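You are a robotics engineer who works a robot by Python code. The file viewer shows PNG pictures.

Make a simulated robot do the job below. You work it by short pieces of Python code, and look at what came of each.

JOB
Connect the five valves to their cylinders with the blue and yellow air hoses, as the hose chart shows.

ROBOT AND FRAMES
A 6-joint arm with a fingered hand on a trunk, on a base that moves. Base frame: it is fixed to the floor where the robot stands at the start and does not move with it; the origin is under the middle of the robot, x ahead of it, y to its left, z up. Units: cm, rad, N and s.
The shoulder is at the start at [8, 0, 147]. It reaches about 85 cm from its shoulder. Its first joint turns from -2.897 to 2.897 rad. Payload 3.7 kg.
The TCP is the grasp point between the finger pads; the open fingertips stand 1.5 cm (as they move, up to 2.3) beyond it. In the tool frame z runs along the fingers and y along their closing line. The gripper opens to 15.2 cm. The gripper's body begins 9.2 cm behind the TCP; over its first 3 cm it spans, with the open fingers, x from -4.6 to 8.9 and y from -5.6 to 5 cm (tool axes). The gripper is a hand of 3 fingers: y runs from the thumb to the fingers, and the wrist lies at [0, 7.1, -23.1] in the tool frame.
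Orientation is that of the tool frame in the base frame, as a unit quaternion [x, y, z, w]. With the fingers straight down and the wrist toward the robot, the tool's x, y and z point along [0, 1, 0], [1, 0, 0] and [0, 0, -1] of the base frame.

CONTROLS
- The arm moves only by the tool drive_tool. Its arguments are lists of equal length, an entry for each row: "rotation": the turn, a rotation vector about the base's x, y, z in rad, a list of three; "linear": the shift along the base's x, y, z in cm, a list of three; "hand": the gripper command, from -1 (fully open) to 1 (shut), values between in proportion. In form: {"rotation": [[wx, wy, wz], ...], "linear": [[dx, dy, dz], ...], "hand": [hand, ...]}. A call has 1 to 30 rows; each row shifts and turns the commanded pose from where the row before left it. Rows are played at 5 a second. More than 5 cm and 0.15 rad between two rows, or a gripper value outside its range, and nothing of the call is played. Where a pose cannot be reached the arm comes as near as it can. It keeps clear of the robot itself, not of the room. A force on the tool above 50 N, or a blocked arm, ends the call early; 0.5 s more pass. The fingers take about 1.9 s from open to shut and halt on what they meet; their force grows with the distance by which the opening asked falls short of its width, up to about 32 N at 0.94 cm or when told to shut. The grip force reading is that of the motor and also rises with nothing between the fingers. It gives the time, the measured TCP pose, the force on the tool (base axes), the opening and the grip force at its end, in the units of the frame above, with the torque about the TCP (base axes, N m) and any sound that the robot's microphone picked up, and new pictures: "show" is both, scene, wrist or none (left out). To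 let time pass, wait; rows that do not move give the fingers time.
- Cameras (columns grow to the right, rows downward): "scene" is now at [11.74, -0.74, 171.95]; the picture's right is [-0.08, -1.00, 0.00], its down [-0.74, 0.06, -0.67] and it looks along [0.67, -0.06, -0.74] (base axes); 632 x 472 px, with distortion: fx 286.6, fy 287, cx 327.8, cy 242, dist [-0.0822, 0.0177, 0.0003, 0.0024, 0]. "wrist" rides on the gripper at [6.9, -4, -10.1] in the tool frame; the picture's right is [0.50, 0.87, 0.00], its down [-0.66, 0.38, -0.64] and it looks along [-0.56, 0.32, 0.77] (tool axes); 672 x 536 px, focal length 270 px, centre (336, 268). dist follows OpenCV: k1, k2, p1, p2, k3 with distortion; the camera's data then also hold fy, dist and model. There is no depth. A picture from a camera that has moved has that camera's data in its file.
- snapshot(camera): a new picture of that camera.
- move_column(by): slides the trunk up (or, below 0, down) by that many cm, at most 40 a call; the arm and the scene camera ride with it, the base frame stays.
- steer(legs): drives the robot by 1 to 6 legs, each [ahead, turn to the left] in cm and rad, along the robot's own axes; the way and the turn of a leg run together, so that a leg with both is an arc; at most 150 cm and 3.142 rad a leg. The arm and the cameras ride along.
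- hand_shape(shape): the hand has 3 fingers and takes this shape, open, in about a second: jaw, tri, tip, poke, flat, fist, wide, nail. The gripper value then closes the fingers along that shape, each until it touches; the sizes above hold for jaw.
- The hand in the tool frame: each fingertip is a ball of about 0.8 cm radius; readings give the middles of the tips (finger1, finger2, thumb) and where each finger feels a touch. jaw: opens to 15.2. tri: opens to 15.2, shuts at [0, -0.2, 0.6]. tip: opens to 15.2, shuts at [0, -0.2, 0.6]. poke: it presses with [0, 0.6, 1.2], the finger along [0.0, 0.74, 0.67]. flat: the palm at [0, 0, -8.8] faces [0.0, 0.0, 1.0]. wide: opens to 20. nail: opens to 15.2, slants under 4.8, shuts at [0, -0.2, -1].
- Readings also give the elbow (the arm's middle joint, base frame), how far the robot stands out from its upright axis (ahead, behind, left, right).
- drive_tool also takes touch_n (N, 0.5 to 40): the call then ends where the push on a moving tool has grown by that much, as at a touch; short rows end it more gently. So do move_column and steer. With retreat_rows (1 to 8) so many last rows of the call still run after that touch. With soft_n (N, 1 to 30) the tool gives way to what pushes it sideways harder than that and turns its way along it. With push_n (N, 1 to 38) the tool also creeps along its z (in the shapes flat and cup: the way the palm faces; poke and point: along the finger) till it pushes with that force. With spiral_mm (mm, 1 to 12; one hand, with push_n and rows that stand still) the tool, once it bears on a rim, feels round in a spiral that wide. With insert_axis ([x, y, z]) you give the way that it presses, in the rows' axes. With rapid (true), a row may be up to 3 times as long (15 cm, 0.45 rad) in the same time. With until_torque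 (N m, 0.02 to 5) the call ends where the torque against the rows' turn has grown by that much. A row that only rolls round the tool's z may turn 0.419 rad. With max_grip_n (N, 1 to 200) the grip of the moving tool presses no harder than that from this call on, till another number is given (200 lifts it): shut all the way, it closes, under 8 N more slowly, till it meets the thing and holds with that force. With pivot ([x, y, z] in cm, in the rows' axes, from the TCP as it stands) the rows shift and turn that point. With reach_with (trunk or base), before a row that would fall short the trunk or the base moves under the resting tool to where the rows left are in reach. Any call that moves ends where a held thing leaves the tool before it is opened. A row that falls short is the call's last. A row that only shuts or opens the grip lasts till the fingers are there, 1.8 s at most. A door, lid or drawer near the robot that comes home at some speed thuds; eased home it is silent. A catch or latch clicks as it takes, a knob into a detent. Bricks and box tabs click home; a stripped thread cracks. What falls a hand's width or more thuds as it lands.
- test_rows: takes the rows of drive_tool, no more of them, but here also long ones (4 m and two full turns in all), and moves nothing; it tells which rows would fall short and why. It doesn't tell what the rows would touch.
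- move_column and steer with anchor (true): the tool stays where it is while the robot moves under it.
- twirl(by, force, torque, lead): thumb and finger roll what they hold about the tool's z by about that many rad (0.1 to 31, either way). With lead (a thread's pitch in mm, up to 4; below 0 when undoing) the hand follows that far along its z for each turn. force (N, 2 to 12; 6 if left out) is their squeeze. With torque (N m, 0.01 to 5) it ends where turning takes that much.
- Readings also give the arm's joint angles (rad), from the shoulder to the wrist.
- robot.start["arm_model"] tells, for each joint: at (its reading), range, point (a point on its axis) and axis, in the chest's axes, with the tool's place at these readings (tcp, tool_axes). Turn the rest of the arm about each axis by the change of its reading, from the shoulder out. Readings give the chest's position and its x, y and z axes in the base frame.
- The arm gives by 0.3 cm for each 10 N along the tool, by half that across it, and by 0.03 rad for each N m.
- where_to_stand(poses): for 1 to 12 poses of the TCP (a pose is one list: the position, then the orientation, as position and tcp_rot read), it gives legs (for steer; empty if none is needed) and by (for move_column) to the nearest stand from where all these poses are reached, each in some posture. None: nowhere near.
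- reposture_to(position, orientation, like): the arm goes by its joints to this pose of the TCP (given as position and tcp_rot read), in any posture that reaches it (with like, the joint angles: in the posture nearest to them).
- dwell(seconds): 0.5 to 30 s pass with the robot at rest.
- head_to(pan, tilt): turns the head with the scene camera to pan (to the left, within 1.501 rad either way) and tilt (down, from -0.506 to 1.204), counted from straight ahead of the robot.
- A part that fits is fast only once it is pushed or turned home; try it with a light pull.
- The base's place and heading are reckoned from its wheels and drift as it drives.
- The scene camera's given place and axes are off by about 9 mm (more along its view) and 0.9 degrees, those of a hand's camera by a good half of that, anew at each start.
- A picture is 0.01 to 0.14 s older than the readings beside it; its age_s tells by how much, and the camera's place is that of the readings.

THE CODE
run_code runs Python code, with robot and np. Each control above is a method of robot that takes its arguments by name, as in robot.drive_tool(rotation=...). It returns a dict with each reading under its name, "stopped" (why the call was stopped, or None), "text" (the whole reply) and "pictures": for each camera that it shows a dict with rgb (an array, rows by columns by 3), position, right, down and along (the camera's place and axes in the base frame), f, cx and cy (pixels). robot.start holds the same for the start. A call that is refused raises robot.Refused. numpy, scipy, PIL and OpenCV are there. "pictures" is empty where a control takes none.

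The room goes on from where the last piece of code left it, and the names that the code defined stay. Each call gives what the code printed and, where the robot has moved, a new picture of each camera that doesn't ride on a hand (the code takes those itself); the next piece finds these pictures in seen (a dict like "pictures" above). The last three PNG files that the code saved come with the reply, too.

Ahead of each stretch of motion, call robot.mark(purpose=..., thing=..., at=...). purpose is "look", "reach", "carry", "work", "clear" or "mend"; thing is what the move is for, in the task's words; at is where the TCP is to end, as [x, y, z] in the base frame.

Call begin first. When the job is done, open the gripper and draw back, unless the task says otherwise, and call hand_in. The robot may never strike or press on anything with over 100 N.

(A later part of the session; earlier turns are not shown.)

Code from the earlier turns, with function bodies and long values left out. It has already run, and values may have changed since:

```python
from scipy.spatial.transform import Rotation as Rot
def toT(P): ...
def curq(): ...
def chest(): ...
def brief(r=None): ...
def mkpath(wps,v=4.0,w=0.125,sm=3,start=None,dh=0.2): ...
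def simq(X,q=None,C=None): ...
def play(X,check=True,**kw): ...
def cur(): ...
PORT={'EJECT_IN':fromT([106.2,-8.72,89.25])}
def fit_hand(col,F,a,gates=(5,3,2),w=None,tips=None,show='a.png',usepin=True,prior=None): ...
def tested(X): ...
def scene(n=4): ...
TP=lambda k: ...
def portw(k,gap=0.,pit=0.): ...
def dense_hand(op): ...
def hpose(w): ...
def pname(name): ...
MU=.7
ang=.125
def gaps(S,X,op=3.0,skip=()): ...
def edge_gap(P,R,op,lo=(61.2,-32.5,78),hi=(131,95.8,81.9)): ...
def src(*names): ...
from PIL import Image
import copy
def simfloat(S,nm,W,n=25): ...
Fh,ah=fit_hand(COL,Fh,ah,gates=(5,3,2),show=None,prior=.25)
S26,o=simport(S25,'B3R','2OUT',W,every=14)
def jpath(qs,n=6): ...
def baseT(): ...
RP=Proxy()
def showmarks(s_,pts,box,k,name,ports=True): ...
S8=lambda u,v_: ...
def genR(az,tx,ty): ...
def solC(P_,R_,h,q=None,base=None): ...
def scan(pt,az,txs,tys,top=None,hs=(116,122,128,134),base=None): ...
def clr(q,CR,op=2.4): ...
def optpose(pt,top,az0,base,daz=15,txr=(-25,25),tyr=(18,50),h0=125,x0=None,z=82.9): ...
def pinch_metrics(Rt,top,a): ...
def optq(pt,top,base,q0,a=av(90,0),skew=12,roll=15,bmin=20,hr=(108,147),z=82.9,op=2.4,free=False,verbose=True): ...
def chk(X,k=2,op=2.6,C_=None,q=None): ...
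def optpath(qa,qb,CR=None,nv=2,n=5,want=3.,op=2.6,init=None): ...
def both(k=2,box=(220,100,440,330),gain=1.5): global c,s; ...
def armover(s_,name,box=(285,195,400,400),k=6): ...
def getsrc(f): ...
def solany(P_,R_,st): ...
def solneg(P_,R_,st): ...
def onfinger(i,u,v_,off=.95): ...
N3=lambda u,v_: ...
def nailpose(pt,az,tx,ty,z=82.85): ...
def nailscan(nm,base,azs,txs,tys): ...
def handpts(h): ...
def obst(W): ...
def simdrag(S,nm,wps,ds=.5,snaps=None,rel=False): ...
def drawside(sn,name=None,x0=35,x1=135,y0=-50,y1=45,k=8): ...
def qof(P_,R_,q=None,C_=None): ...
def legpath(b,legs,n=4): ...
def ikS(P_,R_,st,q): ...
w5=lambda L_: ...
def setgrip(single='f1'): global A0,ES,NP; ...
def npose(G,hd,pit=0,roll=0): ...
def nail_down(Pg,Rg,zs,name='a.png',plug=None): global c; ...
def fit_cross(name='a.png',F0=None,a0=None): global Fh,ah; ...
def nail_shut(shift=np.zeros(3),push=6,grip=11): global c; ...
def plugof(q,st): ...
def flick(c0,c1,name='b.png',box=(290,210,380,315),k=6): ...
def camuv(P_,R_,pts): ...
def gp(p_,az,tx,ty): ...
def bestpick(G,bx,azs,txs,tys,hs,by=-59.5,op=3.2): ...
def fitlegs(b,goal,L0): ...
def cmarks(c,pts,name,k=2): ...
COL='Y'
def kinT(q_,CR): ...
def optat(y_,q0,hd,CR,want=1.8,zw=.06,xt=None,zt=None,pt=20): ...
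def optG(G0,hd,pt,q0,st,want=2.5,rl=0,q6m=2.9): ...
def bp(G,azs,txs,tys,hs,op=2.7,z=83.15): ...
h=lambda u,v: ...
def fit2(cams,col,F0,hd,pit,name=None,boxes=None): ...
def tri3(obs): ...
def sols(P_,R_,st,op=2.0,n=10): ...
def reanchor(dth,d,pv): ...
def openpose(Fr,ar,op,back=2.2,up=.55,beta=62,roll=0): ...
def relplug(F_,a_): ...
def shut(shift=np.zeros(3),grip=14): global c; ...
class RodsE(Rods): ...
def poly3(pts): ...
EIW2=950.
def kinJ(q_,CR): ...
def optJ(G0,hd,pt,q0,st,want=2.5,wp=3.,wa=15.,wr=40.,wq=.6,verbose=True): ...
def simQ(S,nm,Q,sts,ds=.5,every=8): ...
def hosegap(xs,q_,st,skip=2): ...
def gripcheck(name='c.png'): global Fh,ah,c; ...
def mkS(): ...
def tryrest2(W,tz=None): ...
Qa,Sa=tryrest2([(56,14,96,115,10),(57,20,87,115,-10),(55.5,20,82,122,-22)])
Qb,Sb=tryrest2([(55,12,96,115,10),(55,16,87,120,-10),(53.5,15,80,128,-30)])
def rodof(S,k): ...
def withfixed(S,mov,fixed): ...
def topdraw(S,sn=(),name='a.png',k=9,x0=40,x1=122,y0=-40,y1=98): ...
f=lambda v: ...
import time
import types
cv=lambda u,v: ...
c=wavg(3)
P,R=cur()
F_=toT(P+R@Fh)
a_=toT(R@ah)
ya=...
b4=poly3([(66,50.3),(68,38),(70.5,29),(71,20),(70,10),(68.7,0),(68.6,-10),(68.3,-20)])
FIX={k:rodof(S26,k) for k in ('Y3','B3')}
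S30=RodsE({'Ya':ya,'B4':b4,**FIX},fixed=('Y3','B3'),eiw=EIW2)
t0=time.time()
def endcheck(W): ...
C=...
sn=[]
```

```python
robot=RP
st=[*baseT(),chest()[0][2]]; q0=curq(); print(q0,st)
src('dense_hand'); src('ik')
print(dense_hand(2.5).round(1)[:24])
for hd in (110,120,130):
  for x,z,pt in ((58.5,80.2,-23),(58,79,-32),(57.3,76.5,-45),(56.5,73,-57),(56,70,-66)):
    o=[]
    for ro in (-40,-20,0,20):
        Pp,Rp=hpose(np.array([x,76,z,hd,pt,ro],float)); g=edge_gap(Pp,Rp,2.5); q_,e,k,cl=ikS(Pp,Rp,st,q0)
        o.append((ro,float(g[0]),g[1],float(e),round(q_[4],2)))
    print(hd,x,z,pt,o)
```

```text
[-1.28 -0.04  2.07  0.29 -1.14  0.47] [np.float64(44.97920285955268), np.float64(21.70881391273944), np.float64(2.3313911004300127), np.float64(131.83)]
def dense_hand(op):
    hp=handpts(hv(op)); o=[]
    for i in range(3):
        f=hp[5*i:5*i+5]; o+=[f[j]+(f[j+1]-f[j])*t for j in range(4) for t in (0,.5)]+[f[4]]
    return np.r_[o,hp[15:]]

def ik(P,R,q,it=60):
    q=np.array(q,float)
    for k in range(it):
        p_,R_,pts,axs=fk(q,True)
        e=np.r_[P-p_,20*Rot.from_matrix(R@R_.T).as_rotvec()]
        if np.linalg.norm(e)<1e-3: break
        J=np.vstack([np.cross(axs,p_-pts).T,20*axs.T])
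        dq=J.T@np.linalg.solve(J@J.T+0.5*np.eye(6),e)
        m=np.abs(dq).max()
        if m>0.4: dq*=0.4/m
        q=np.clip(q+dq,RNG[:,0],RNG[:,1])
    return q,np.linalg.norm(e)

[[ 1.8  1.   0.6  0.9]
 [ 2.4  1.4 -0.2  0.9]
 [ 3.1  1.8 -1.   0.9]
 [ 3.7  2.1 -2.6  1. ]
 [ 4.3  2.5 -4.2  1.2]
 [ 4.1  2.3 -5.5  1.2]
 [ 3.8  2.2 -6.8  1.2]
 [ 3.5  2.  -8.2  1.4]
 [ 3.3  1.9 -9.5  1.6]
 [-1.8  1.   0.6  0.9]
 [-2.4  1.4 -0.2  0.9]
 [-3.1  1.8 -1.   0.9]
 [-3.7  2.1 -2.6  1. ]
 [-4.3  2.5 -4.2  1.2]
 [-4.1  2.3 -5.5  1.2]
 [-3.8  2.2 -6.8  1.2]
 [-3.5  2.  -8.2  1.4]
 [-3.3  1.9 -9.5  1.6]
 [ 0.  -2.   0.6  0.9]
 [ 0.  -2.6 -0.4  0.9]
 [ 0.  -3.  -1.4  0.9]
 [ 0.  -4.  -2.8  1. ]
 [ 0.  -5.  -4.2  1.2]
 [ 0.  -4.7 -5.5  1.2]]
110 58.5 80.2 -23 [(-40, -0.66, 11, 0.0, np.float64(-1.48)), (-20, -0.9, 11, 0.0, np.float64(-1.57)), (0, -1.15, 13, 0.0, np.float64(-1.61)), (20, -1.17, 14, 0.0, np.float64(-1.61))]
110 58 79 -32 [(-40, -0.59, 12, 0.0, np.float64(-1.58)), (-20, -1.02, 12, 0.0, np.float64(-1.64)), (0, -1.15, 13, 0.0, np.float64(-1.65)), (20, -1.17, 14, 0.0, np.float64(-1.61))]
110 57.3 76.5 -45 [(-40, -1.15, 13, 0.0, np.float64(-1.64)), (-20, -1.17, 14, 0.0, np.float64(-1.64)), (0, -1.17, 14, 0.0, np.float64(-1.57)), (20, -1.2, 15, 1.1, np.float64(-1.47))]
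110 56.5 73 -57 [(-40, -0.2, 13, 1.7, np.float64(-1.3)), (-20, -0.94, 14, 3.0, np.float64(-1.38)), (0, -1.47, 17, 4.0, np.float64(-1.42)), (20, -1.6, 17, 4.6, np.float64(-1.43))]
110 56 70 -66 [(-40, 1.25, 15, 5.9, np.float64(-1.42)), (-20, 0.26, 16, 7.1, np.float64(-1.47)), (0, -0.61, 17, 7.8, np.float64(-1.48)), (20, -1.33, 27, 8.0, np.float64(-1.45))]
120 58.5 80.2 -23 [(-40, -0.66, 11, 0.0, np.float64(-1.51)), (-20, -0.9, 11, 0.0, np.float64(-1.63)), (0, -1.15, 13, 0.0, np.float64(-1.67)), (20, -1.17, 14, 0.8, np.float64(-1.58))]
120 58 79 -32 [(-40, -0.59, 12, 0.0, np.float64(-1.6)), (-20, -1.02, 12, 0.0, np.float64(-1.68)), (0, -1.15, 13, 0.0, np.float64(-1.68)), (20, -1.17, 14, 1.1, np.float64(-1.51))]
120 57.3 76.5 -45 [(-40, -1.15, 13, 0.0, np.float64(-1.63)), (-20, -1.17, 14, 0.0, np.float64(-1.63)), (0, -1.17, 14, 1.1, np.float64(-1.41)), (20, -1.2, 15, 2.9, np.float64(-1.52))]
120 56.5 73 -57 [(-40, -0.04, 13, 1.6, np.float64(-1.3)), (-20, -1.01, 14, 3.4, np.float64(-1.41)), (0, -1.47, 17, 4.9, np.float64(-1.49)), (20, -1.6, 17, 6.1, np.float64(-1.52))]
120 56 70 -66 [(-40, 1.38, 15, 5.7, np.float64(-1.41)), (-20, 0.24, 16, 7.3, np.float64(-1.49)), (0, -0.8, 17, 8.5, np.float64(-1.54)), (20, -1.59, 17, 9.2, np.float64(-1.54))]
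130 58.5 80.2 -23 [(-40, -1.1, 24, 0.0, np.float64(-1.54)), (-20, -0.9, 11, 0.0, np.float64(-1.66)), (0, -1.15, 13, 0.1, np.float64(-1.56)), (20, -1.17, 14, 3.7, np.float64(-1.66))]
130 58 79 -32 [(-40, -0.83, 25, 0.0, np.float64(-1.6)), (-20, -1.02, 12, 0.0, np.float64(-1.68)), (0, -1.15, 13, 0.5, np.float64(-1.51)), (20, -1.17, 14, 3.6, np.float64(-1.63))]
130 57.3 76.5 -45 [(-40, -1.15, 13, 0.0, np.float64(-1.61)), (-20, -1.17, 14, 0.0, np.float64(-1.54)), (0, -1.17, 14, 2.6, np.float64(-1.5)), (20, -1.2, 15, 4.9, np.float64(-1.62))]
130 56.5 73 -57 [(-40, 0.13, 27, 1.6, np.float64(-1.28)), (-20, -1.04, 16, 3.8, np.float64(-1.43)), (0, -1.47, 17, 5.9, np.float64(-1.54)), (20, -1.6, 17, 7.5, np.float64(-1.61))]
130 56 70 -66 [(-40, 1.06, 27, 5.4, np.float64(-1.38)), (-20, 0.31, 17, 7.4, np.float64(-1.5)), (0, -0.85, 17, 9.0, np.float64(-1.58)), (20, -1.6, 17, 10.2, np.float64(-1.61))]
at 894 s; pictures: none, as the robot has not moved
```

```python
robot=RP
def pathcheck(W,op=1.4,v=3.5,w=.12,k=2):
    P,R=cur(); X=mkpath([(*hpose(np.array(x,float)),None,v) for x in W],w=w); qs,es=simq(X)
    g=[edge_gap(x[:3],Rot.from_quat(x[3:7]).as_matrix(),op)[0] for x in X]
    CR=chest(); cl=[clr(q_,CR,op)['arm-table'] for q_ in qs[::k]]
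    print('n',len(X),'ik',es.max().round(2),'gap',np.round(g[::k]+g[-1:],1).tolist(),'arm',np.round(min(cl),1),'q',qs[-1].round(2)); return X
C={'a':[[73,72,93,75,0,0],[73,74,87,92,-15,0],[66,76,85.3,115,-22,-5],[61,75.5,84,128,-22,-10],[59.3,75,82.5,128,-22,-10]],
   'b':[[75,69,93,75,0,0],[74,71,87,95,-15,0],[66,73,85.3,120,-22,-5],[61,72.5,84,132,-22,-10],[59,72,82.5,132,-22,-10]],
   'c':[[77,66,93,75,0,0],[76,68,87,98,-15,0],[67,70,85.3,125,-22,-5],[61,69.5,84,135,-22,-10],[59,69,82.5,135,-22,-10]]}
sn=[]
for k,W in C.items():
    print(k); X=pathcheck(W); print('open',edge_gap(*hpose(np.array(W[-1],float)),2.5))
    S_,F1,a1=simfloat(S30,'YaL',[w_[:5] for w_ in W],n=25); print(S_.rod('Ya')[:12:2].round(1).tolist(),S_.pose('YaR')[0].round(1)); sn.append(S_.rod('Ya').copy())
topdraw(S30,sn)
```

```text
a
n 17 ik 0.0 gap [11.3, 10.7, 9.8, 7.9, 4.8, 3.2, 2.2, 0.8, 0.0, 0.0] arm 9.0 q [-1.11  0.58  0.96  0.6  -1.79 -0.38]
open (np.float64(-0.2), 9)
held [58.2 76.5 81.8] [128. -22.] load [  4.   3. -26. 124. -43.] free [58.2 76.1 78. ] [114. -31.]
[[58.2, 76.1, 78.0], [60.2, 71.6, 80.9], [62.4, 66.6, 82.6], [64.6, 61.4, 82.5], [66.6, 56.0, 82.2], [68.3, 50.6, 82.2]] [79.3  9.3 82.5]
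b
n 18 ik 0.0 gap [11.3, 10.8, 9.9, 8.2, 5.4, 3.5, 2.7, 1.6, 0.4, 0.1] arm 9.6 q [-1.08  0.51  1.08  0.59 -1.89 -0.43]
open (np.float64(-0.14), 10)
held [57.8 73.4 81.8] [132. -22.] load [ 23.  -6. -16.  98. -20.] free [58.7 63.9 64.6] [105. -74.]
[[58.7, 63.9, 64.6], [59.1, 62.3, 70.1], [59.6, 60.4, 75.4], [60.5, 57.4, 80.2], [62.1, 52.6, 82.7], [64.1, 47.3, 83.0]] [80.3  7.6 82.5]
c
n 18 ik 0.27 gap [11.3, 10.8, 9.9, 8.3, 5.6, 3.7, 2.8, 1.8, 0.4, 0.1] arm 9.6 q [-1.05  0.44  1.2   0.58 -1.98 -0.48]
open (np.float64(-0.14), 10)
held [57.7 70.3 81.8] [135. -22.] load [ 30. -13. -12.  84.  35.] free [58.9 66.6 68.4] [103. -65.]
[[58.9, 66.6, 68.4], [59.5, 64.2, 73.5], [60.2, 61.3, 78.4], [61.2, 56.9, 81.9], [62.8, 51.5, 82.6], [64.3, 46.0, 82.3]] [80.8  6.6 82.5]
at 894 s; pictures: a.png
```

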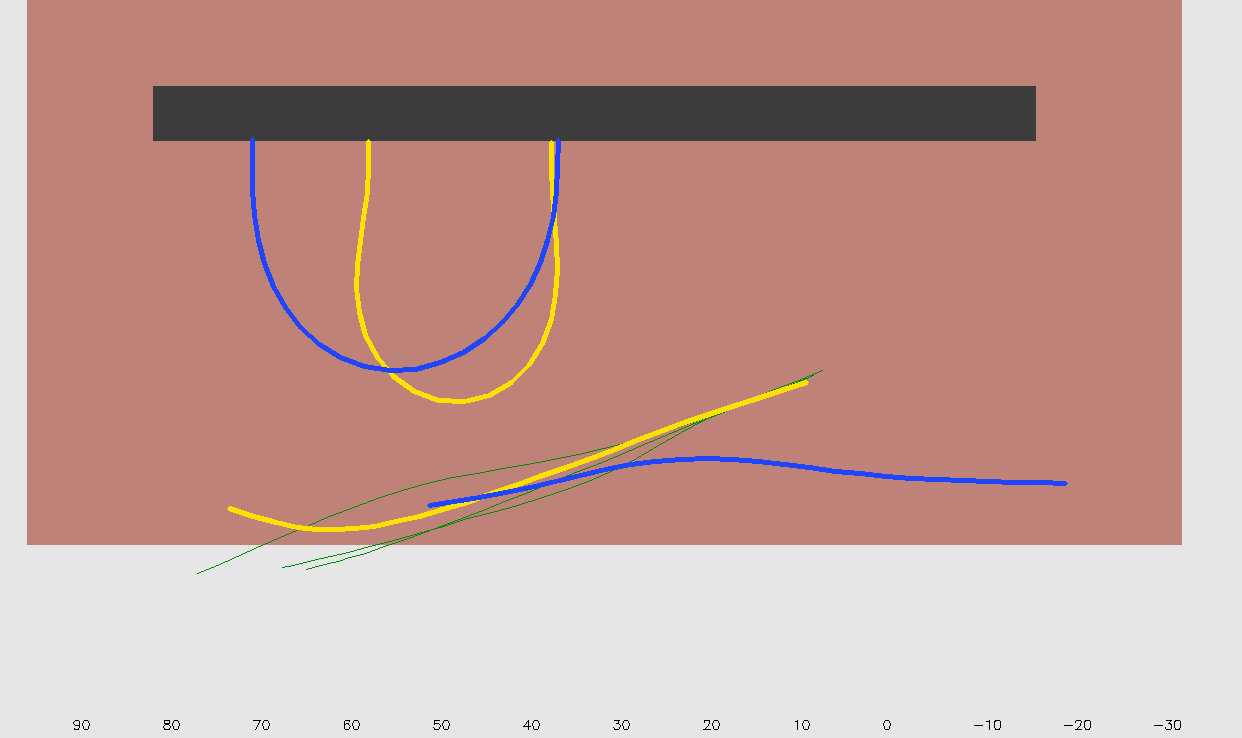

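```python
robot=RP
Fh,ah=fit_hand(COL,Fh,ah,show=None,gates=(3,2),prior=.25)
st=[*baseT(),chest()[0][2]]; q0=curq()
WP=[((69,72,112),72,18),((70,74,132),72,32),((67,77,149),78,45),((53,79,149),90,45),((50,80,128),92,35),((58,76,118),72,25),((76,62,108),40,14),((90,48,97),12,5)]
Q=[q0]
for G,hd,pt in WP: Q.append(optJ(np.array(G,float),hd,pt,Q[-1],st,wq=.3))
Pp,Rp=hpose(portw('1IN',3.4,1)+[0,.5,.2,0,0]); print(sols(Pp,Rp,st)); qe=ikS(Pp,Rp,st,Q[-1]); print(qe)
Q.append(qe[0])
S_=copy.deepcopy(S30); t0=time.time(); sn=simQ(S_,'YaL',Q,[st]*len(Q)); print(time.time()-t0)
for x_,q_ in zip(sn,Q[1:]): print(hosegap(x_,q_,st))
print(S_.pose('B4L'))
topdraw(S_,sn)
```

```text
inhand F [-0.14 -0.03  2.41] a [0.21 0.14 0.97] beta 75.1 lat -1.0 d [1.28 1.24 1.27] back [1.69 1.95 1.97] n 38 12 rms 0.6
[-1.08  0.14  2.25  0.64 -1.29  0.55] [ 68.8  72.1 111.9] [70. 19.] -7
[-1.03  0.54  2.31  0.75 -1.44  0.75] [ 70.   74.  131.8] [70. 33.] -1
[-1.09  0.95  2.12  0.81 -1.43  0.75] [ 67.1  77.1 148.9] [78. 46.] -3
[-1.38  0.96  2.13  0.69 -1.44  0.81] [ 53.   79.3 149. ] [87. 45.] -1
[-1.42  0.48  2.15  0.76 -1.25  0.59] [ 50.   80.1 127.9] [91. 34.] -1
[-1.39  0.21  2.26  0.51 -1.12  0.75] [ 58.  76. 118.] [72. 26.] 2
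[-1.12 -0.09  2.4   0.16 -1.1   1.  ] [ 76.   62.  107.9] [40. 15.] -3
[-0.75 -0.18  2.18  0.05 -0.95  1.13] [89.9 48.  96.9] [11.  5.] -5
[([-0.48, -0.03, 1.67, 0.29, -0.61, 0.98], 6.1)]
(array([-0.48, -0.03,  1.67,  0.29, -0.61,  0.98]), np.float64(0.0), 'hand-cyl', np.float64(1.7))
1 [ 69.  72. 112.] [70. 19.] load [-40. -16. -49. 194.  87.] tail [77.1 15.1 82.5] [-77.   1.]
2 [ 70.  74. 132.] [70. 33.] load [-50. -13. -54. 209.  67.] tail [73.9 32.8 82.5] [-82.  -3.]
3 [ 67.  77. 149.] [78. 46.] load [-135.  -10.  -83.  243.   33.] tail [69.8 57.8 82.7] [-78. -59.]
4 [ 53.  79. 149.] [87. 45.] load [-79. -15. -56. 211.  45.] tail [64.5 66.8 82.5] [-39. -58.]
5 [ 50.  80. 128.] [91. 34.] load [-51.   5. -49. 228. -30.] tail [64.4 67.3 84. ] [-29.  29.]
6 [ 58.  76. 118.] [72. 26.] load [-29.  10. -52. 248. -61.] tail [62.1 68.1 85.2] [-24.  73.]
7 [ 76.  62. 108.] [40. 15.] load [-1667.  4699.  1067. -1129. -4970.] tail [61.3 74.5 56.6] [86. -3.]
8 [90. 48. 97.] [11.  5.] load [-1429.  4600.  1308. -1405. -4870.] tail [57.5 57.4 46.4] [154. -90.]
9 [100.  43.  86.] [-0.  1.] load [-141.   59.  -66.  190. -181.] tail [55.6 56.4 54.2] [160. -87.]
5.469895601272583
(np.float64(1.6), 20, np.float64(9.4))
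(np.float64(1.6), 20, np.float64(9.5))
(np.float64(1.5), 20, np.float64(9.3))
(np.float64(1.5), 20, np.float64(9.5))
(np.float64(1.4), 20, np.float64(10.8))
(np.float64(1.3), 20, np.float64(11.1))
(np.float64(-0.2), 22, np.float64(13.1))
(np.float64(1.0), 20, np.float64(10.2))
(np.float64(0.3), 26, np.float64(6.2))
(array([66.16, 50.51, 82.55]), array([-0.18,  0.98,  0.03]))
at 894 s; pictures: a.png
```

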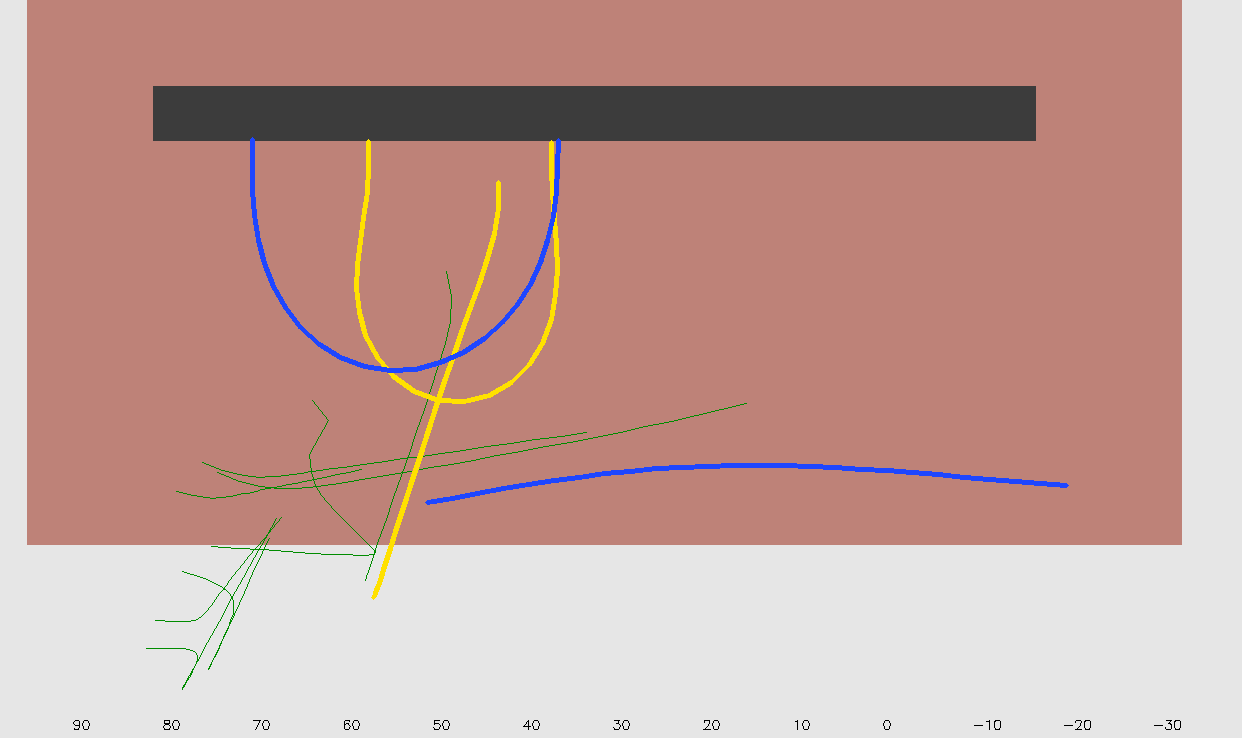

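```python
robot=RP
def mkQ(WP,q0,st,wq=.3,verbose=False):
    Q=[np.array(q0)]
    for G,hd,pt in WP: Q.append(optJ(np.array(G,float),hd,pt,Q[-1],st,wq=wq,verbose=verbose))
    return Q
WP1=[((69,73,114),72,18),((69,77,136),74,32),((65,84,158),82,45),((53,88,158),90,45)]
Q1=mkQ(WP1,q0,st,verbose=True)
S31=copy.deepcopy(S30); sn=simQ(S31,'YaL',Q1,[st]*len(Q1))
WP2=[((53,88,134),88,35),((66,87,122),72,25),((88,80,109),48,14),((93,62,101),22,8),((95,48,93),6,4)]
Q2=mkQ(WP2,Q1[-1],st,verbose=True); Q2.append(ikS(Pp,Rp,st,Q2[-1])[0]); Q2.append(ikS(*hpose(portw('1IN',-1.3,0)),st,Q2[-1])[0])
S32=copy.deepcopy(S31); sn+=simQ(S32,'YaL',Q2,[st]*len(Q2))
print(S32.pose('B4L')); topdraw(S32,sn); print(S32.rod('Ya')[::2].round(1))
```

```text
[-1.09  0.2   2.25  0.62 -1.35  0.59] [ 68.8  73.  113.8] [70. 19.] -8
[-1.1   0.7   2.22  0.68 -1.5   0.77] [ 69.   77.  135.8] [72. 33.] -4
[-1.22  1.25  1.75  0.66 -1.39  0.69] [ 64.8  84.  157.8] [78. 46.] -6
[-1.41  1.29  1.6   0.71 -1.3   0.67] [ 52.9  88.1 157.9] [88. 44.] -2
1 [ 69.  73. 114.] [70. 19.] load [-39. -17. -51. 203.  90.] tail [76.5 17.3 82.5] [-78.   1.]
2 [ 69.  77. 136.] [72. 33.] load [-50. -12. -56. 218.  63.] tail [72.8 39.7 82.5] [-81. -11.]
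3 [ 65.  84. 158.] [78. 46.] load [-1369.  -213.  -703.   917.   277.] tail [64.6 80.5 88.8] [-38. -90.]
4 [ 53.  88. 158.] [88. 44.] load [-60.  -2. -59. 232.   7.] tail [54.2 84.4 89. ] [-15. -89.]
[-1.42  0.75  1.85  0.68 -1.2   0.56] [ 52.9  88.1 134. ] [88. 36.] -5
[-1.27  0.58  1.82  0.54 -1.13  0.62] [ 65.9  87.  121.9] [71. 26.] -4
[-0.98  0.49  1.61  0.45 -0.98  0.67] [ 87.9  80.  109. ] [47. 15.] -4
[-0.84  0.15  1.92  0.17 -0.95  1.03] [ 93.   62.  100.9] [22.  8.] -2
[-0.68 -0.08  1.93  0.05 -0.78  1.17] [94.9 48.  93. ] [6. 5.] -3
1 [ 53.  88. 134.] [88. 36.] load [-57.  -1. -66. 271.   4.] tail [52.8 84.4 65.3] [ 84. -90.]
2 [ 66.  87. 122.] [71. 26.] load [-48.   5. -73. 304. -24.] tail [60.8 83.3 53.8] [139. -90.]
3 [ 88.  80. 109.] [47. 15.] load [ -55.   54.  -80.  303. -221.] tail [58.1 83.  51.3] [166. -89.]
4 [ 93.  62. 101.] [22.  8.] load [ -54.   68.  -76.  270. -281.] tail [57.2 82.7 54.9] [142. -87.]
5 [95. 48. 93.] [6. 5.] load [ -63.   68.  -61.  203. -277.] tail [56.3 79.6 59.1] [136. -84.]
6 [100.  43.  86.] [-0.  1.] load [ -82.   71.  -43.  131. -263.] tail [55.2 76.5 63.1] [140. -79.]
7 [104.  42.  86.] [-0.  0.] load [ -86.   59.  -32.   71. -224.] tail [54.3 74.5 66.6] [144. -72.]
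(array([66.27, 50.54, 82.55]), array([-0.17,  0.99,  0.03]))
[[106.4  42.   86. ]
 [100.8  42.8  85.7]
 [ 95.8  45.5  85. ]
 [ 91.   48.7  84.3]
 [ 86.2  51.9  84. ]
 [ 81.5  55.2  83.8]
 [ 76.8  58.6  83.5]
 [ 72.1  61.9  83.2]
 [ 67.4  65.3  83.2]
 [ 62.7  68.6  82.7]
 [ 58.9  71.3  79.7]
 [ 56.6  72.9  74.7]
 [ 55.1  74.   69.3]]
at 894 s; pictures: a.png
```

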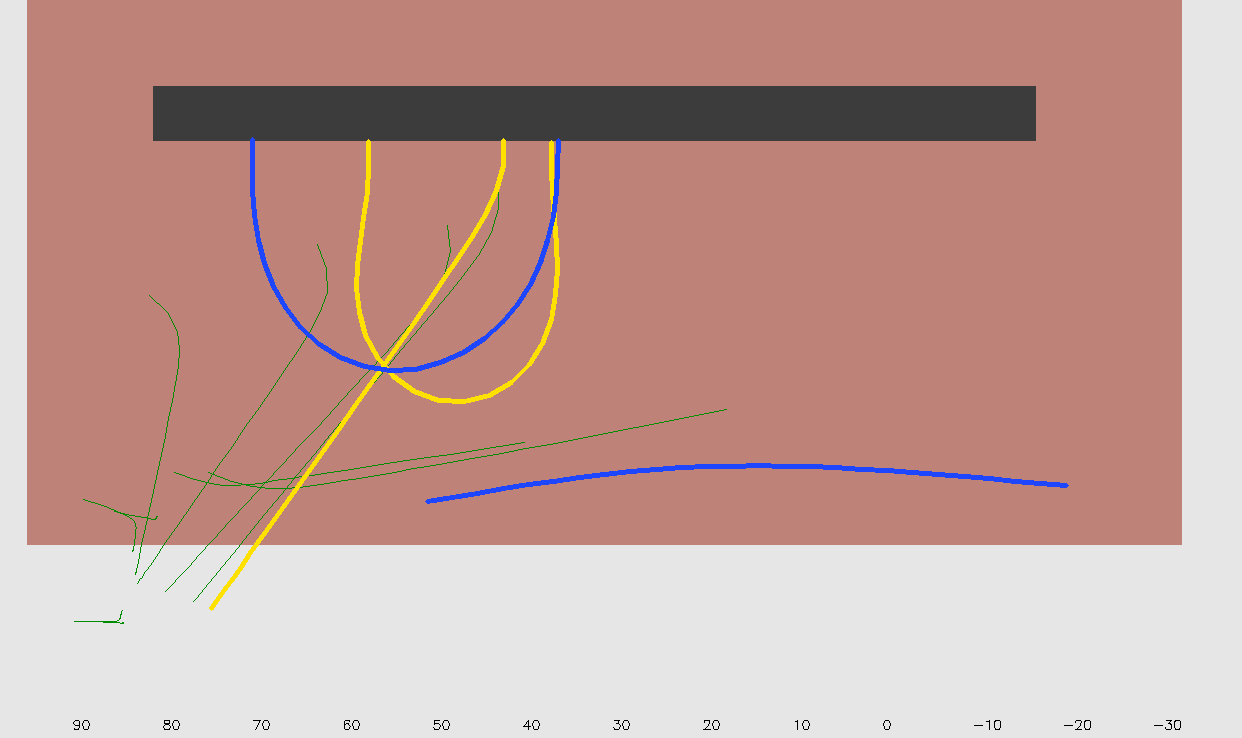

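```python
robot=RP
WP1=[((69,73,114),72,20),((70,77,136),72,35),((68,82,152),76,46)]
Q1=mkQ(WP1,q0,st,verbose=True)
X=mkpath([(P_,R_,None) for P_,R_ in jpath(Q1)],v=3.6,w=.11)
print(len(X)); tested(X)
robot.mark(purpose="carry",thing="yellow hose for valve 1 IN: lift it so that its tail can hang over the edge",at=X[-1,:3].tolist())
c_old=c
r=play(X); brief(); gripcheck(); s=scene(4)
Image.fromarray(s['rgb']).resize((1264,944),Image.LANCZOS).save('b.png')
```

```text
[-1.09  0.18  2.24  0.63 -1.29  0.56] [ 68.8  73.  113.9] [70. 21.] -8
[-1.11  0.66  2.22  0.63 -1.42  0.72] [ 69.9  77.  135.8] [70. 37.] -5
[-1.17  1.06  1.91  0.65 -1.34  0.68] [ 67.9  82.  151.9] [73. 47.] -4
19
t 898.2 stop None P [84.476, 63.721, 152.0] F [0.8, 0.0, 0.2] w 1.24 ff 13.9 q [-1.169, 1.056, 0.0, 1.911, 0.649, -1.335, 0.677] chest z 131.82
   fingertips [[0.61, 0.28, 0.45], [-1.21, 0.75, 0.52], [0.01, -1.44, 0.55]]
   touch [[0.07, -0.02, 0.67], [-0.89, 0.21, 0.53], [-0.31, -0.99, 0.46]]
   joints allow a turn about the tool's z of [1.745, -4.014]
inhand F [-0.09 -0.04  2.41] a [0.24 0.15 0.96] beta 73.4 lat -0.3 d [1.3  1.25 1.26] back [1.66 1.97 1.97] n 36 17 rms 0.47
d23 2.51 offset(touch) -0.01 offset(fit) 0.03 top 0.67 True
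at 900 s; pictures: scene, c.png, a.png, b.png
```

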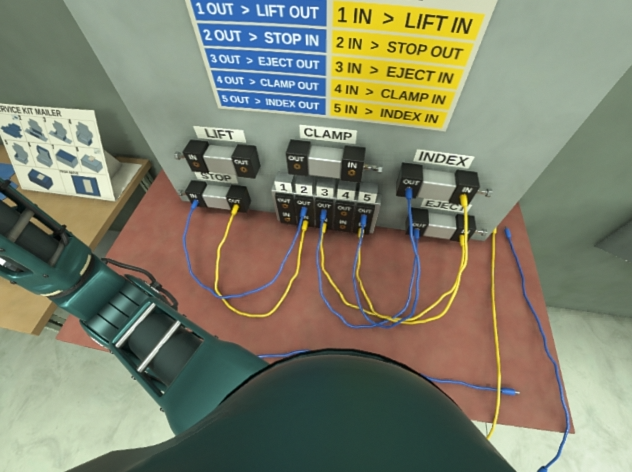

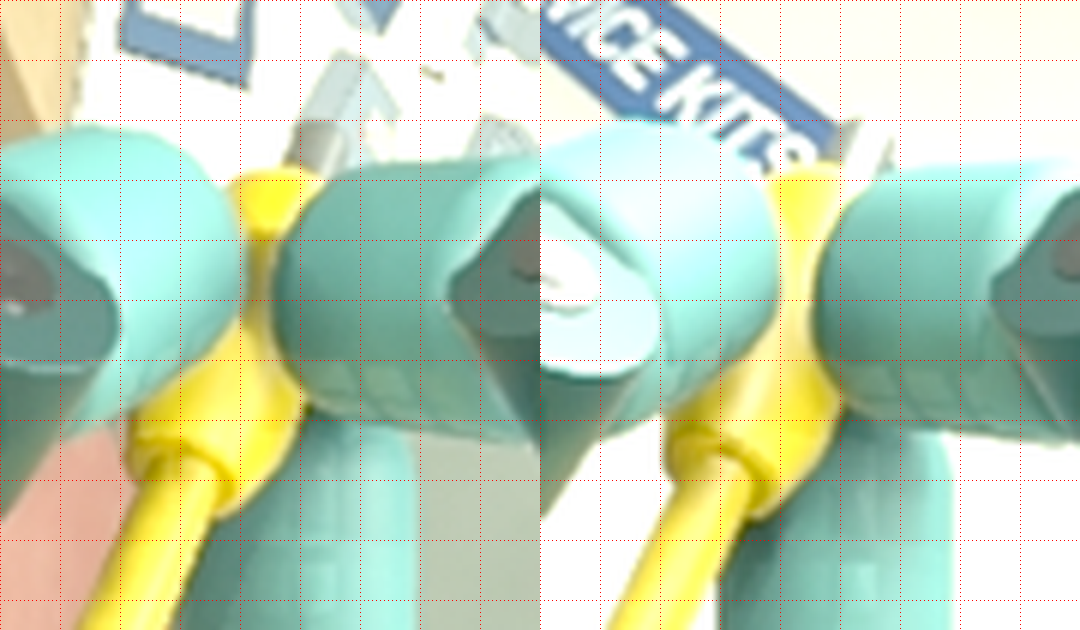

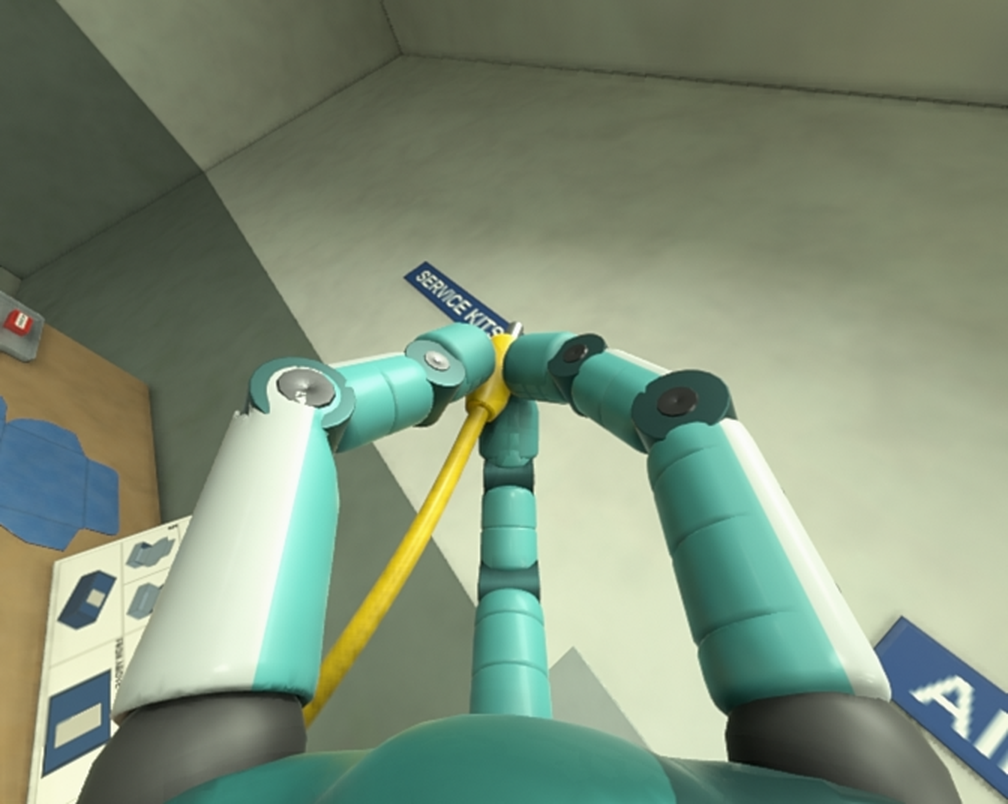

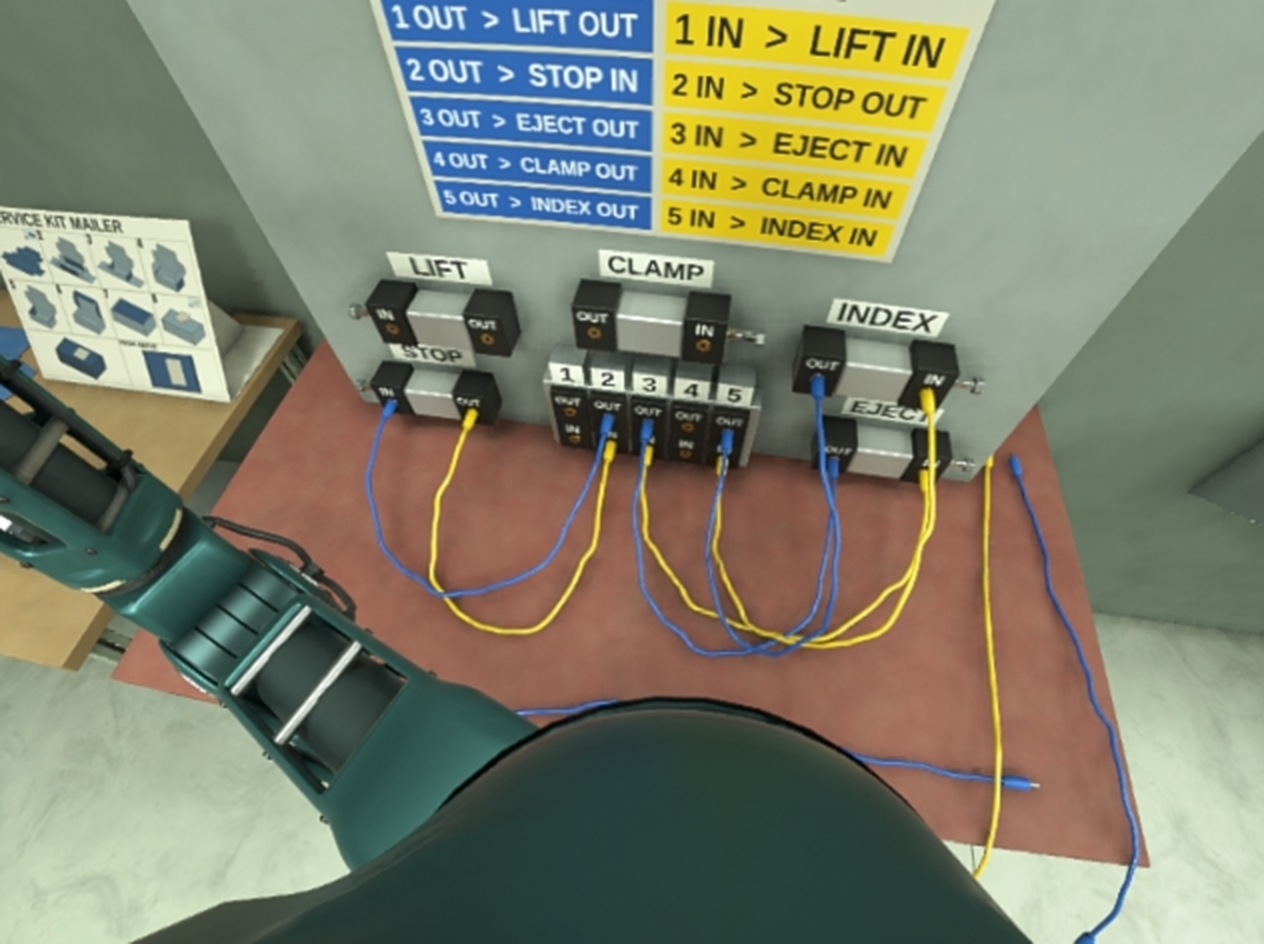

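```python
robot=RP
S31=copy.deepcopy(S30); sn=simQ(S31,'YaL',Q1,[st]*len(Q1))
WP2=[((64,85,157),76,48),((52,88,156),80,48),((52,88,136),76,42),((66,87,123),52,36),((87,81,110),24,22),((93,63,102),2,12),((95,48,93),-4,6)]
Q2=mkQ(WP2,curq(),st,verbose=True,wq=.2); Q2.append(ikS(Pp,Rp,st,Q2[-1])[0]); Q2.append(ikS(*hpose(portw('1IN',-1.3,0)),st,Q2[-1])[0])
S32=copy.deepcopy(S31); sn2=simQ(S32,'YaL',Q2,[st]*len(Q2))
print([hosegap(x_,q_,st) for x_,q_ in zip(sn2,Q2[1:])])
print(S32.pose('B4L')); topdraw(S32,sn2)
X=mkpath([(P_,R_,None) for P_,R_ in jpath(Q2[:-1])],v=3.6,w=.11); print(gaps(S32,X,1.4,skip=('Ya','E0','E1')))
```

```text
1 [ 69.  73. 114.] [71. 23.] load [-43. -15. -48. 187.  85.] tail [76.5 17.3 82.5] [-78.   1.]
2 [ 70.  77. 136.] [71. 38.] load [-55. -12. -51. 198.  61.] tail [73.  39.7 82.5] [-83. -11.]
3 [ 68.  82. 152.] [75. 48.] load [-1445.  -157.  -621.   797.   202.] tail [69.  69.5 83.6] [-82. -73.]
[-1.3   1.21  1.73  0.49 -1.23  0.68] [ 64.   85.3 157.9] [71. 52.] -2
[-1.5   1.19  1.7   0.54 -1.19  0.74] [ 51.6  87.8 155.7] [79. 48.] 4
[-1.57  0.74  1.86  0.29 -1.03  0.71] [ 51.9  87.9 136. ] [75. 42.] -3
[-1.48  0.56  1.73 -0.13 -0.81  0.99] [ 65.9  86.9 122.9] [51. 36.] -5
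[-1.2   0.54  1.46 -0.31 -0.72  1.38] [ 86.9  80.9 110. ] [24. 22.] -1
[-1.08  0.29  1.71 -0.54 -0.95  1.69] [ 92.9  63.  102. ] [ 1. 13.] -3
[-0.84  0.    1.85 -0.4  -0.85  1.63] [94.9 48.1 92.9] [-5.  7.] -5
1 [ 64.  85. 158.] [71. 52.] load [-556. -123. -186.  329.  206.] tail [63.9 82.1 88.7] [-37. -89.]
2 [ 52.  88. 156.] [79. 48.] load [-65.  -2. -56. 215.   8.] tail [52.4 84.7 86.7] [ -6. -89.]
3 [ 52.  88. 136.] [75. 42.] load [-61.  -1. -61. 241.   4.] tail [51.  84.8 67.1] [ 87. -90.]
4 [ 66.  87. 123.] [51. 36.] load [-55.   3. -66. 265. -14.] tail [60.9 84.3 54.4] [131. -90.]
5 [ 87.  81. 110.] [24. 22.] load [ -77.   33.  -67.  257. -129.] tail [58.4 84.1 51. ] [168. -89.]
6 [ 93.  63. 102.] [ 1. 13.] load [ -84.   48.  -64.  213. -181.] tail [57.2 83.7 54.9] [145. -88.]
7 [95. 48. 93.] [-5.  7.] load [ -83.   51.  -56.  165. -202.] tail [56.3 80.4 59.3] [136. -84.]
8 [100.  43.  86.] [0. 3.] load [ -76.   66.  -39.  113. -255.] tail [55.3 77.2 63.6] [139. -78.]
9 [104.  42.  86.] [-0.  0.] load [ -83.   60.  -31.   71. -228.] tail [54.5 75.  66.8] [144. -71.]
[(np.float64(1.5), 20, np.float64(9.6)), (np.float64(1.6), 20, np.float64(9.8)), (np.float64(1.5), 20, np.float64(10.5)), (np.float64(1.5), 20, np.float64(10.9)), (np.float64(1.2), 20, np.float64(10.6)), (np.float64(1.0), 20, np.float64(10.2)), (np.float64(0.6), 23, np.float64(9.8)), (np.float64(-0.1), 24, np.float64(9.8)), (np.float64(0.3), 24, np.float64(9.0))]
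(array([66.29, 50.54, 82.55]), array([-0.16,  0.99,  0.03]))
[55.  55.8 57.3 59.1 60.1 60.4 60.4 59.4 57.6 54.9 52.1 49.4 46.8 44.5 42.6 40.9 39.  36.9 35.2 33.7 32.6 31.4 30.3 28.  25.2 22.6 20.2 18.2 16.7 15.6 14.1 12.6 11.
  8.9  7.2  6.1  5.4  2.7  0.4 -1.4 -1.6]
at 900 s; pictures: a.png
```

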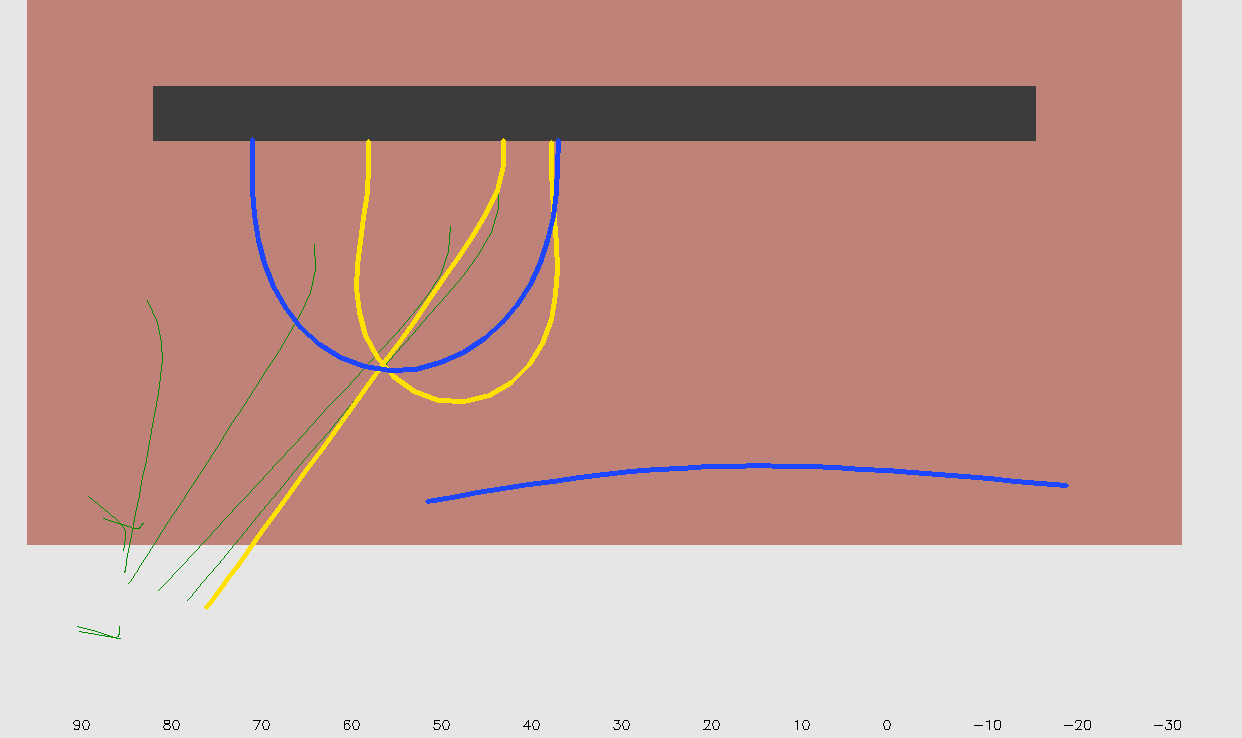

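```python
robot=RP
J=jpath(Q2[:4]); X=mkpath([(P_,R_,None,2.2 if i<12 else 3.4) for i,(P_,R_) in enumerate(J)],v=3.6,w=.11)
print(len(X)); tested(X)
robot.mark(purpose="carry",thing="yellow hose for valve 1 IN: let its tail hang over the front edge",at=X[-1,:3].tolist())
c_old=c
r=play(X); brief(); gripcheck(); s=scene(4)
showmarks(s,list(sn2[2][::2]),(0,0,632,472),2,'b.png',ports=False)
```

```text
19
t 903.9 stop None P [70.613, 73.046, 136.61] F [0.6, 0.4, 0.1] w 1.23 ff 14.0 q [-1.573, 0.747, 0.0, 1.864, 0.286, -1.037, 0.721] chest z 131.83
   fingertips [[0.61, 0.28, 0.45], [-1.21, 0.75, 0.52], [0.01, -1.44, 0.55]]
   touch [[0.11, 0.01, 0.64], [-0.84, 0.19, 0.6], [-0.31, -1.02, 0.42]]
   joints allow a turn about the tool's z of [1.222, -4.014]
inhand F [-0.11 -0.03  2.41] a [0.26 0.16 0.95] beta 72.2 lat -0.6 d [1.34 1.25 1.26] back [1.63 1.96 1.96] n 41 19 rms 0.36
d23 2.51 offset(touch) -0.0 offset(fit) -0.02 top 0.67 True
at 906 s; pictures: scene, c.png, a.png, b.png
```

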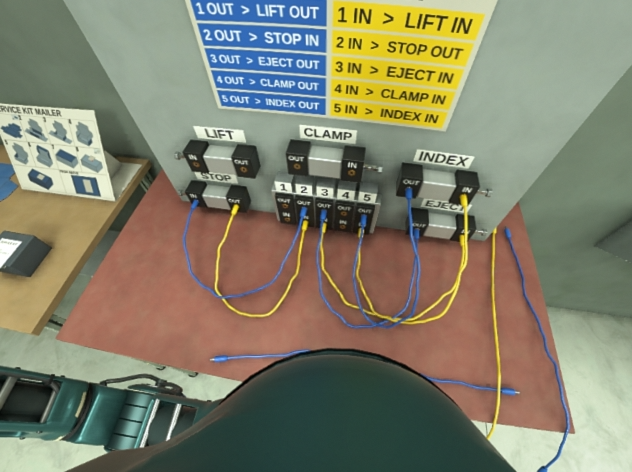

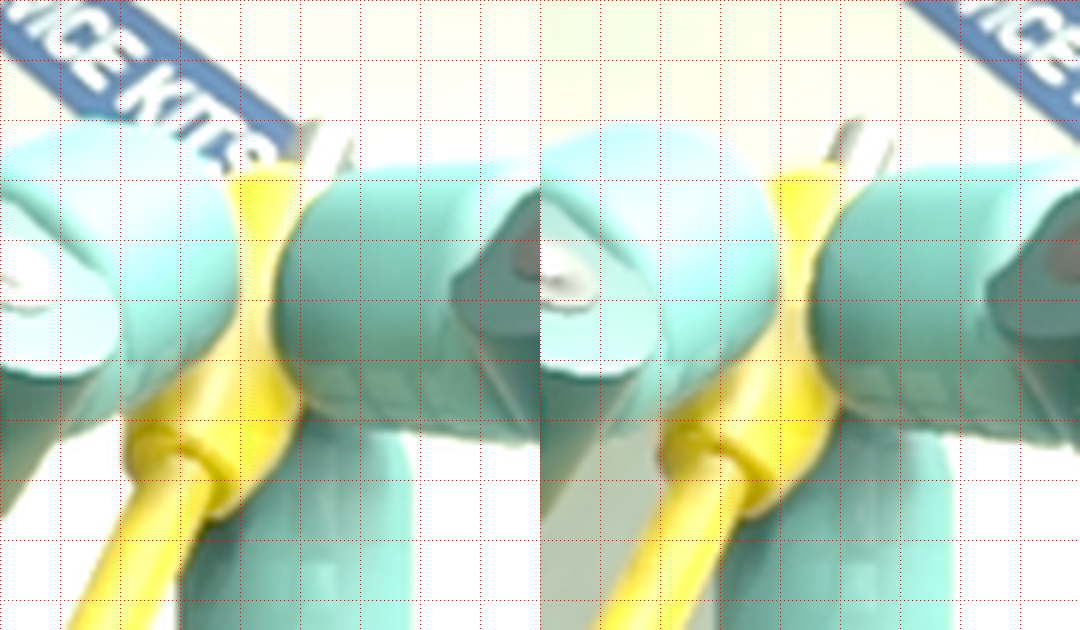

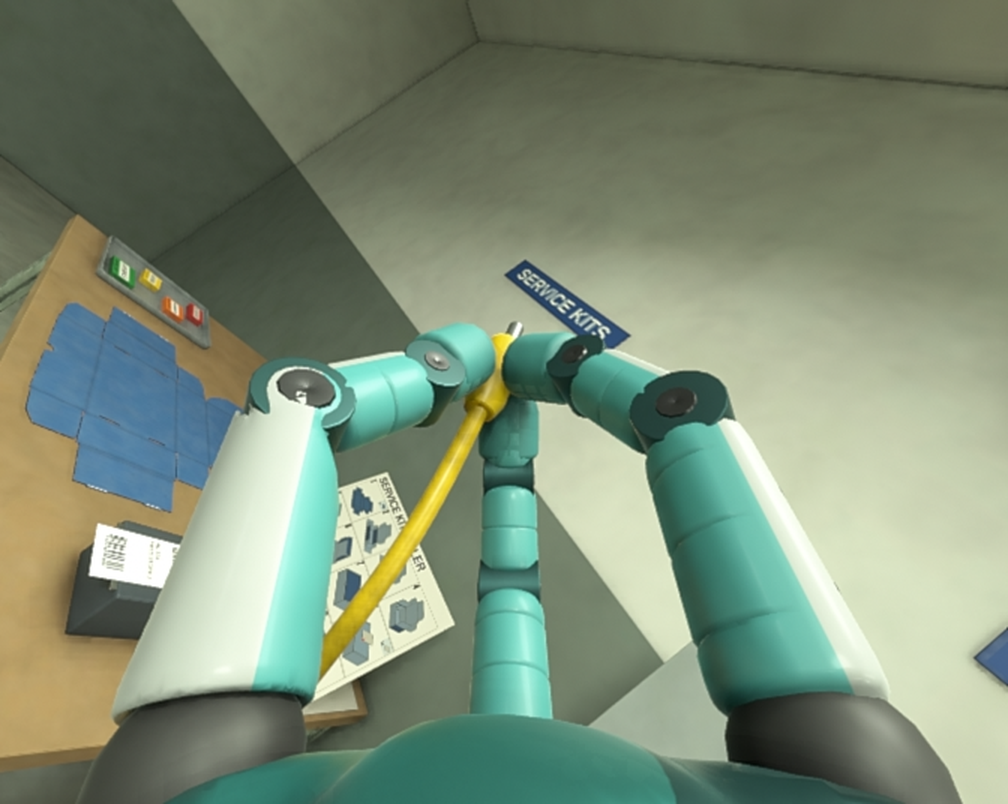

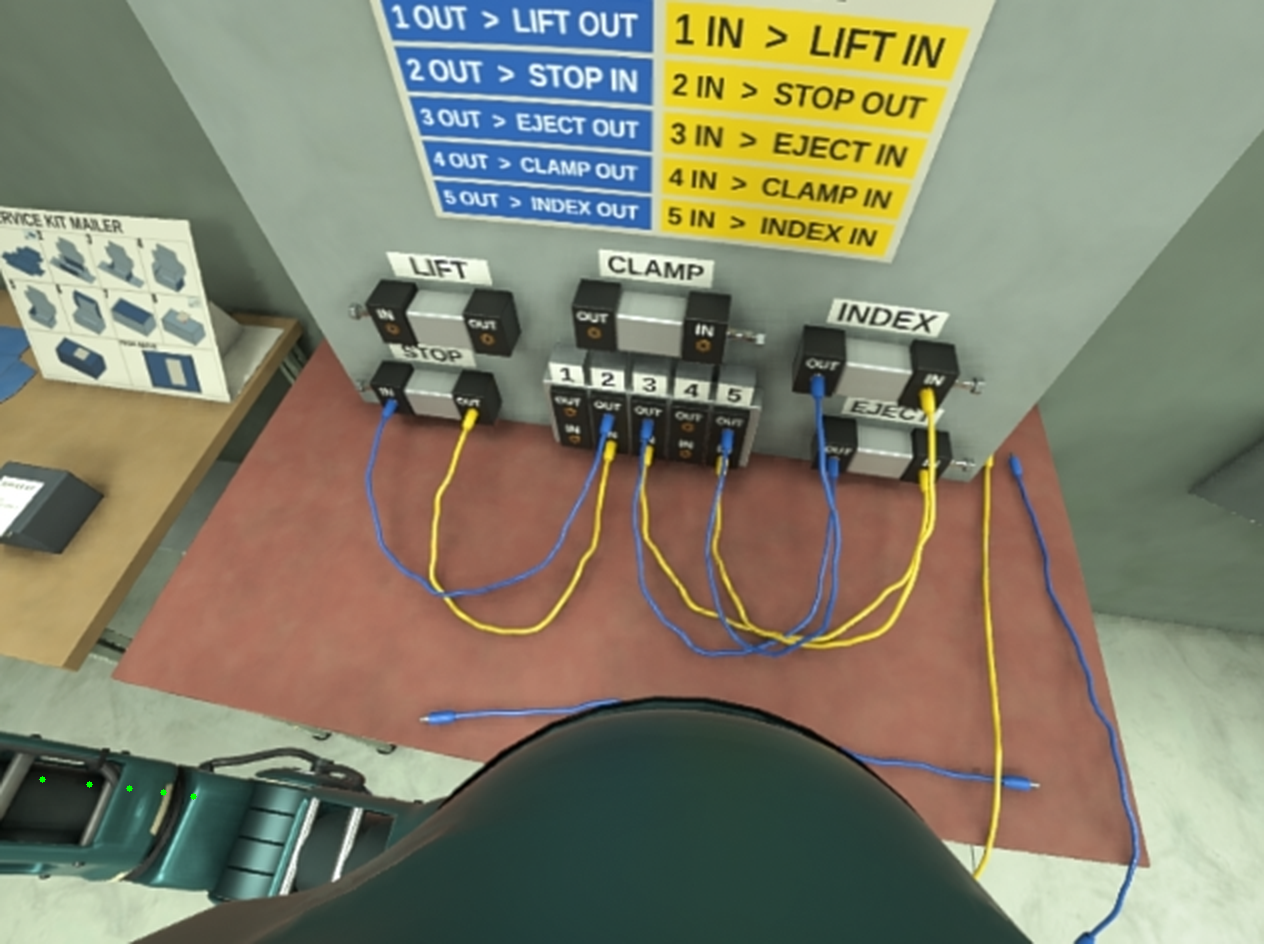

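```python
robot=RP
J=jpath([curq()]+Q2[4:8]); X=mkpath([(P_,R_,None) for P_,R_ in J],v=3.6,w=.11)
print(len(X)); tested(X); CURP='1IN'
robot.mark(purpose="carry",thing=pname('1IN'),at=hpose(portw('1IN',-1.3))[0].tolist())
c_old=c
r=play(X); brief(); gripcheck(); s=scene(4)
showmarks(s,list(sn2[6][::2]),(0,0,632,472),2,'b.png',ports=False)
cmarks(c,[TP(k) for k in PORT],'a.png')
```

```text
26
t 913.5 stop None P [103.517, 25.16, 93.73] F [0.1, 0.2, -0.3] w 1.3 ff 13.5 q [-0.831, 0.009, 0.0, 1.836, -0.389, -0.843, 1.627] chest z 131.83
   fingertips [[0.48, 0.33, 0.53], [-1.21, 0.75, 0.52], [0.01, -1.44, 0.55]]
   touch [[0.04, -0.03, 0.71], [-0.86, 0.24, 0.49], [-0.29, -0.98, 0.51]]
   joints allow a turn about the tool's z of [0.524, -5.236]
inhand F [-0.16 -0.06  2.4 ] a [0.26 0.16 0.95] beta 72.3 lat -0.7 d [1.28 1.25 1.26] back [1.55 1.93 1.94] n 37 20 rms 0.47
d23 2.51 offset(touch) 0.02 offset(fit) -0.07 top 0.58 True
at 916 s; pictures: scene, c.png, b.png, a.png
```

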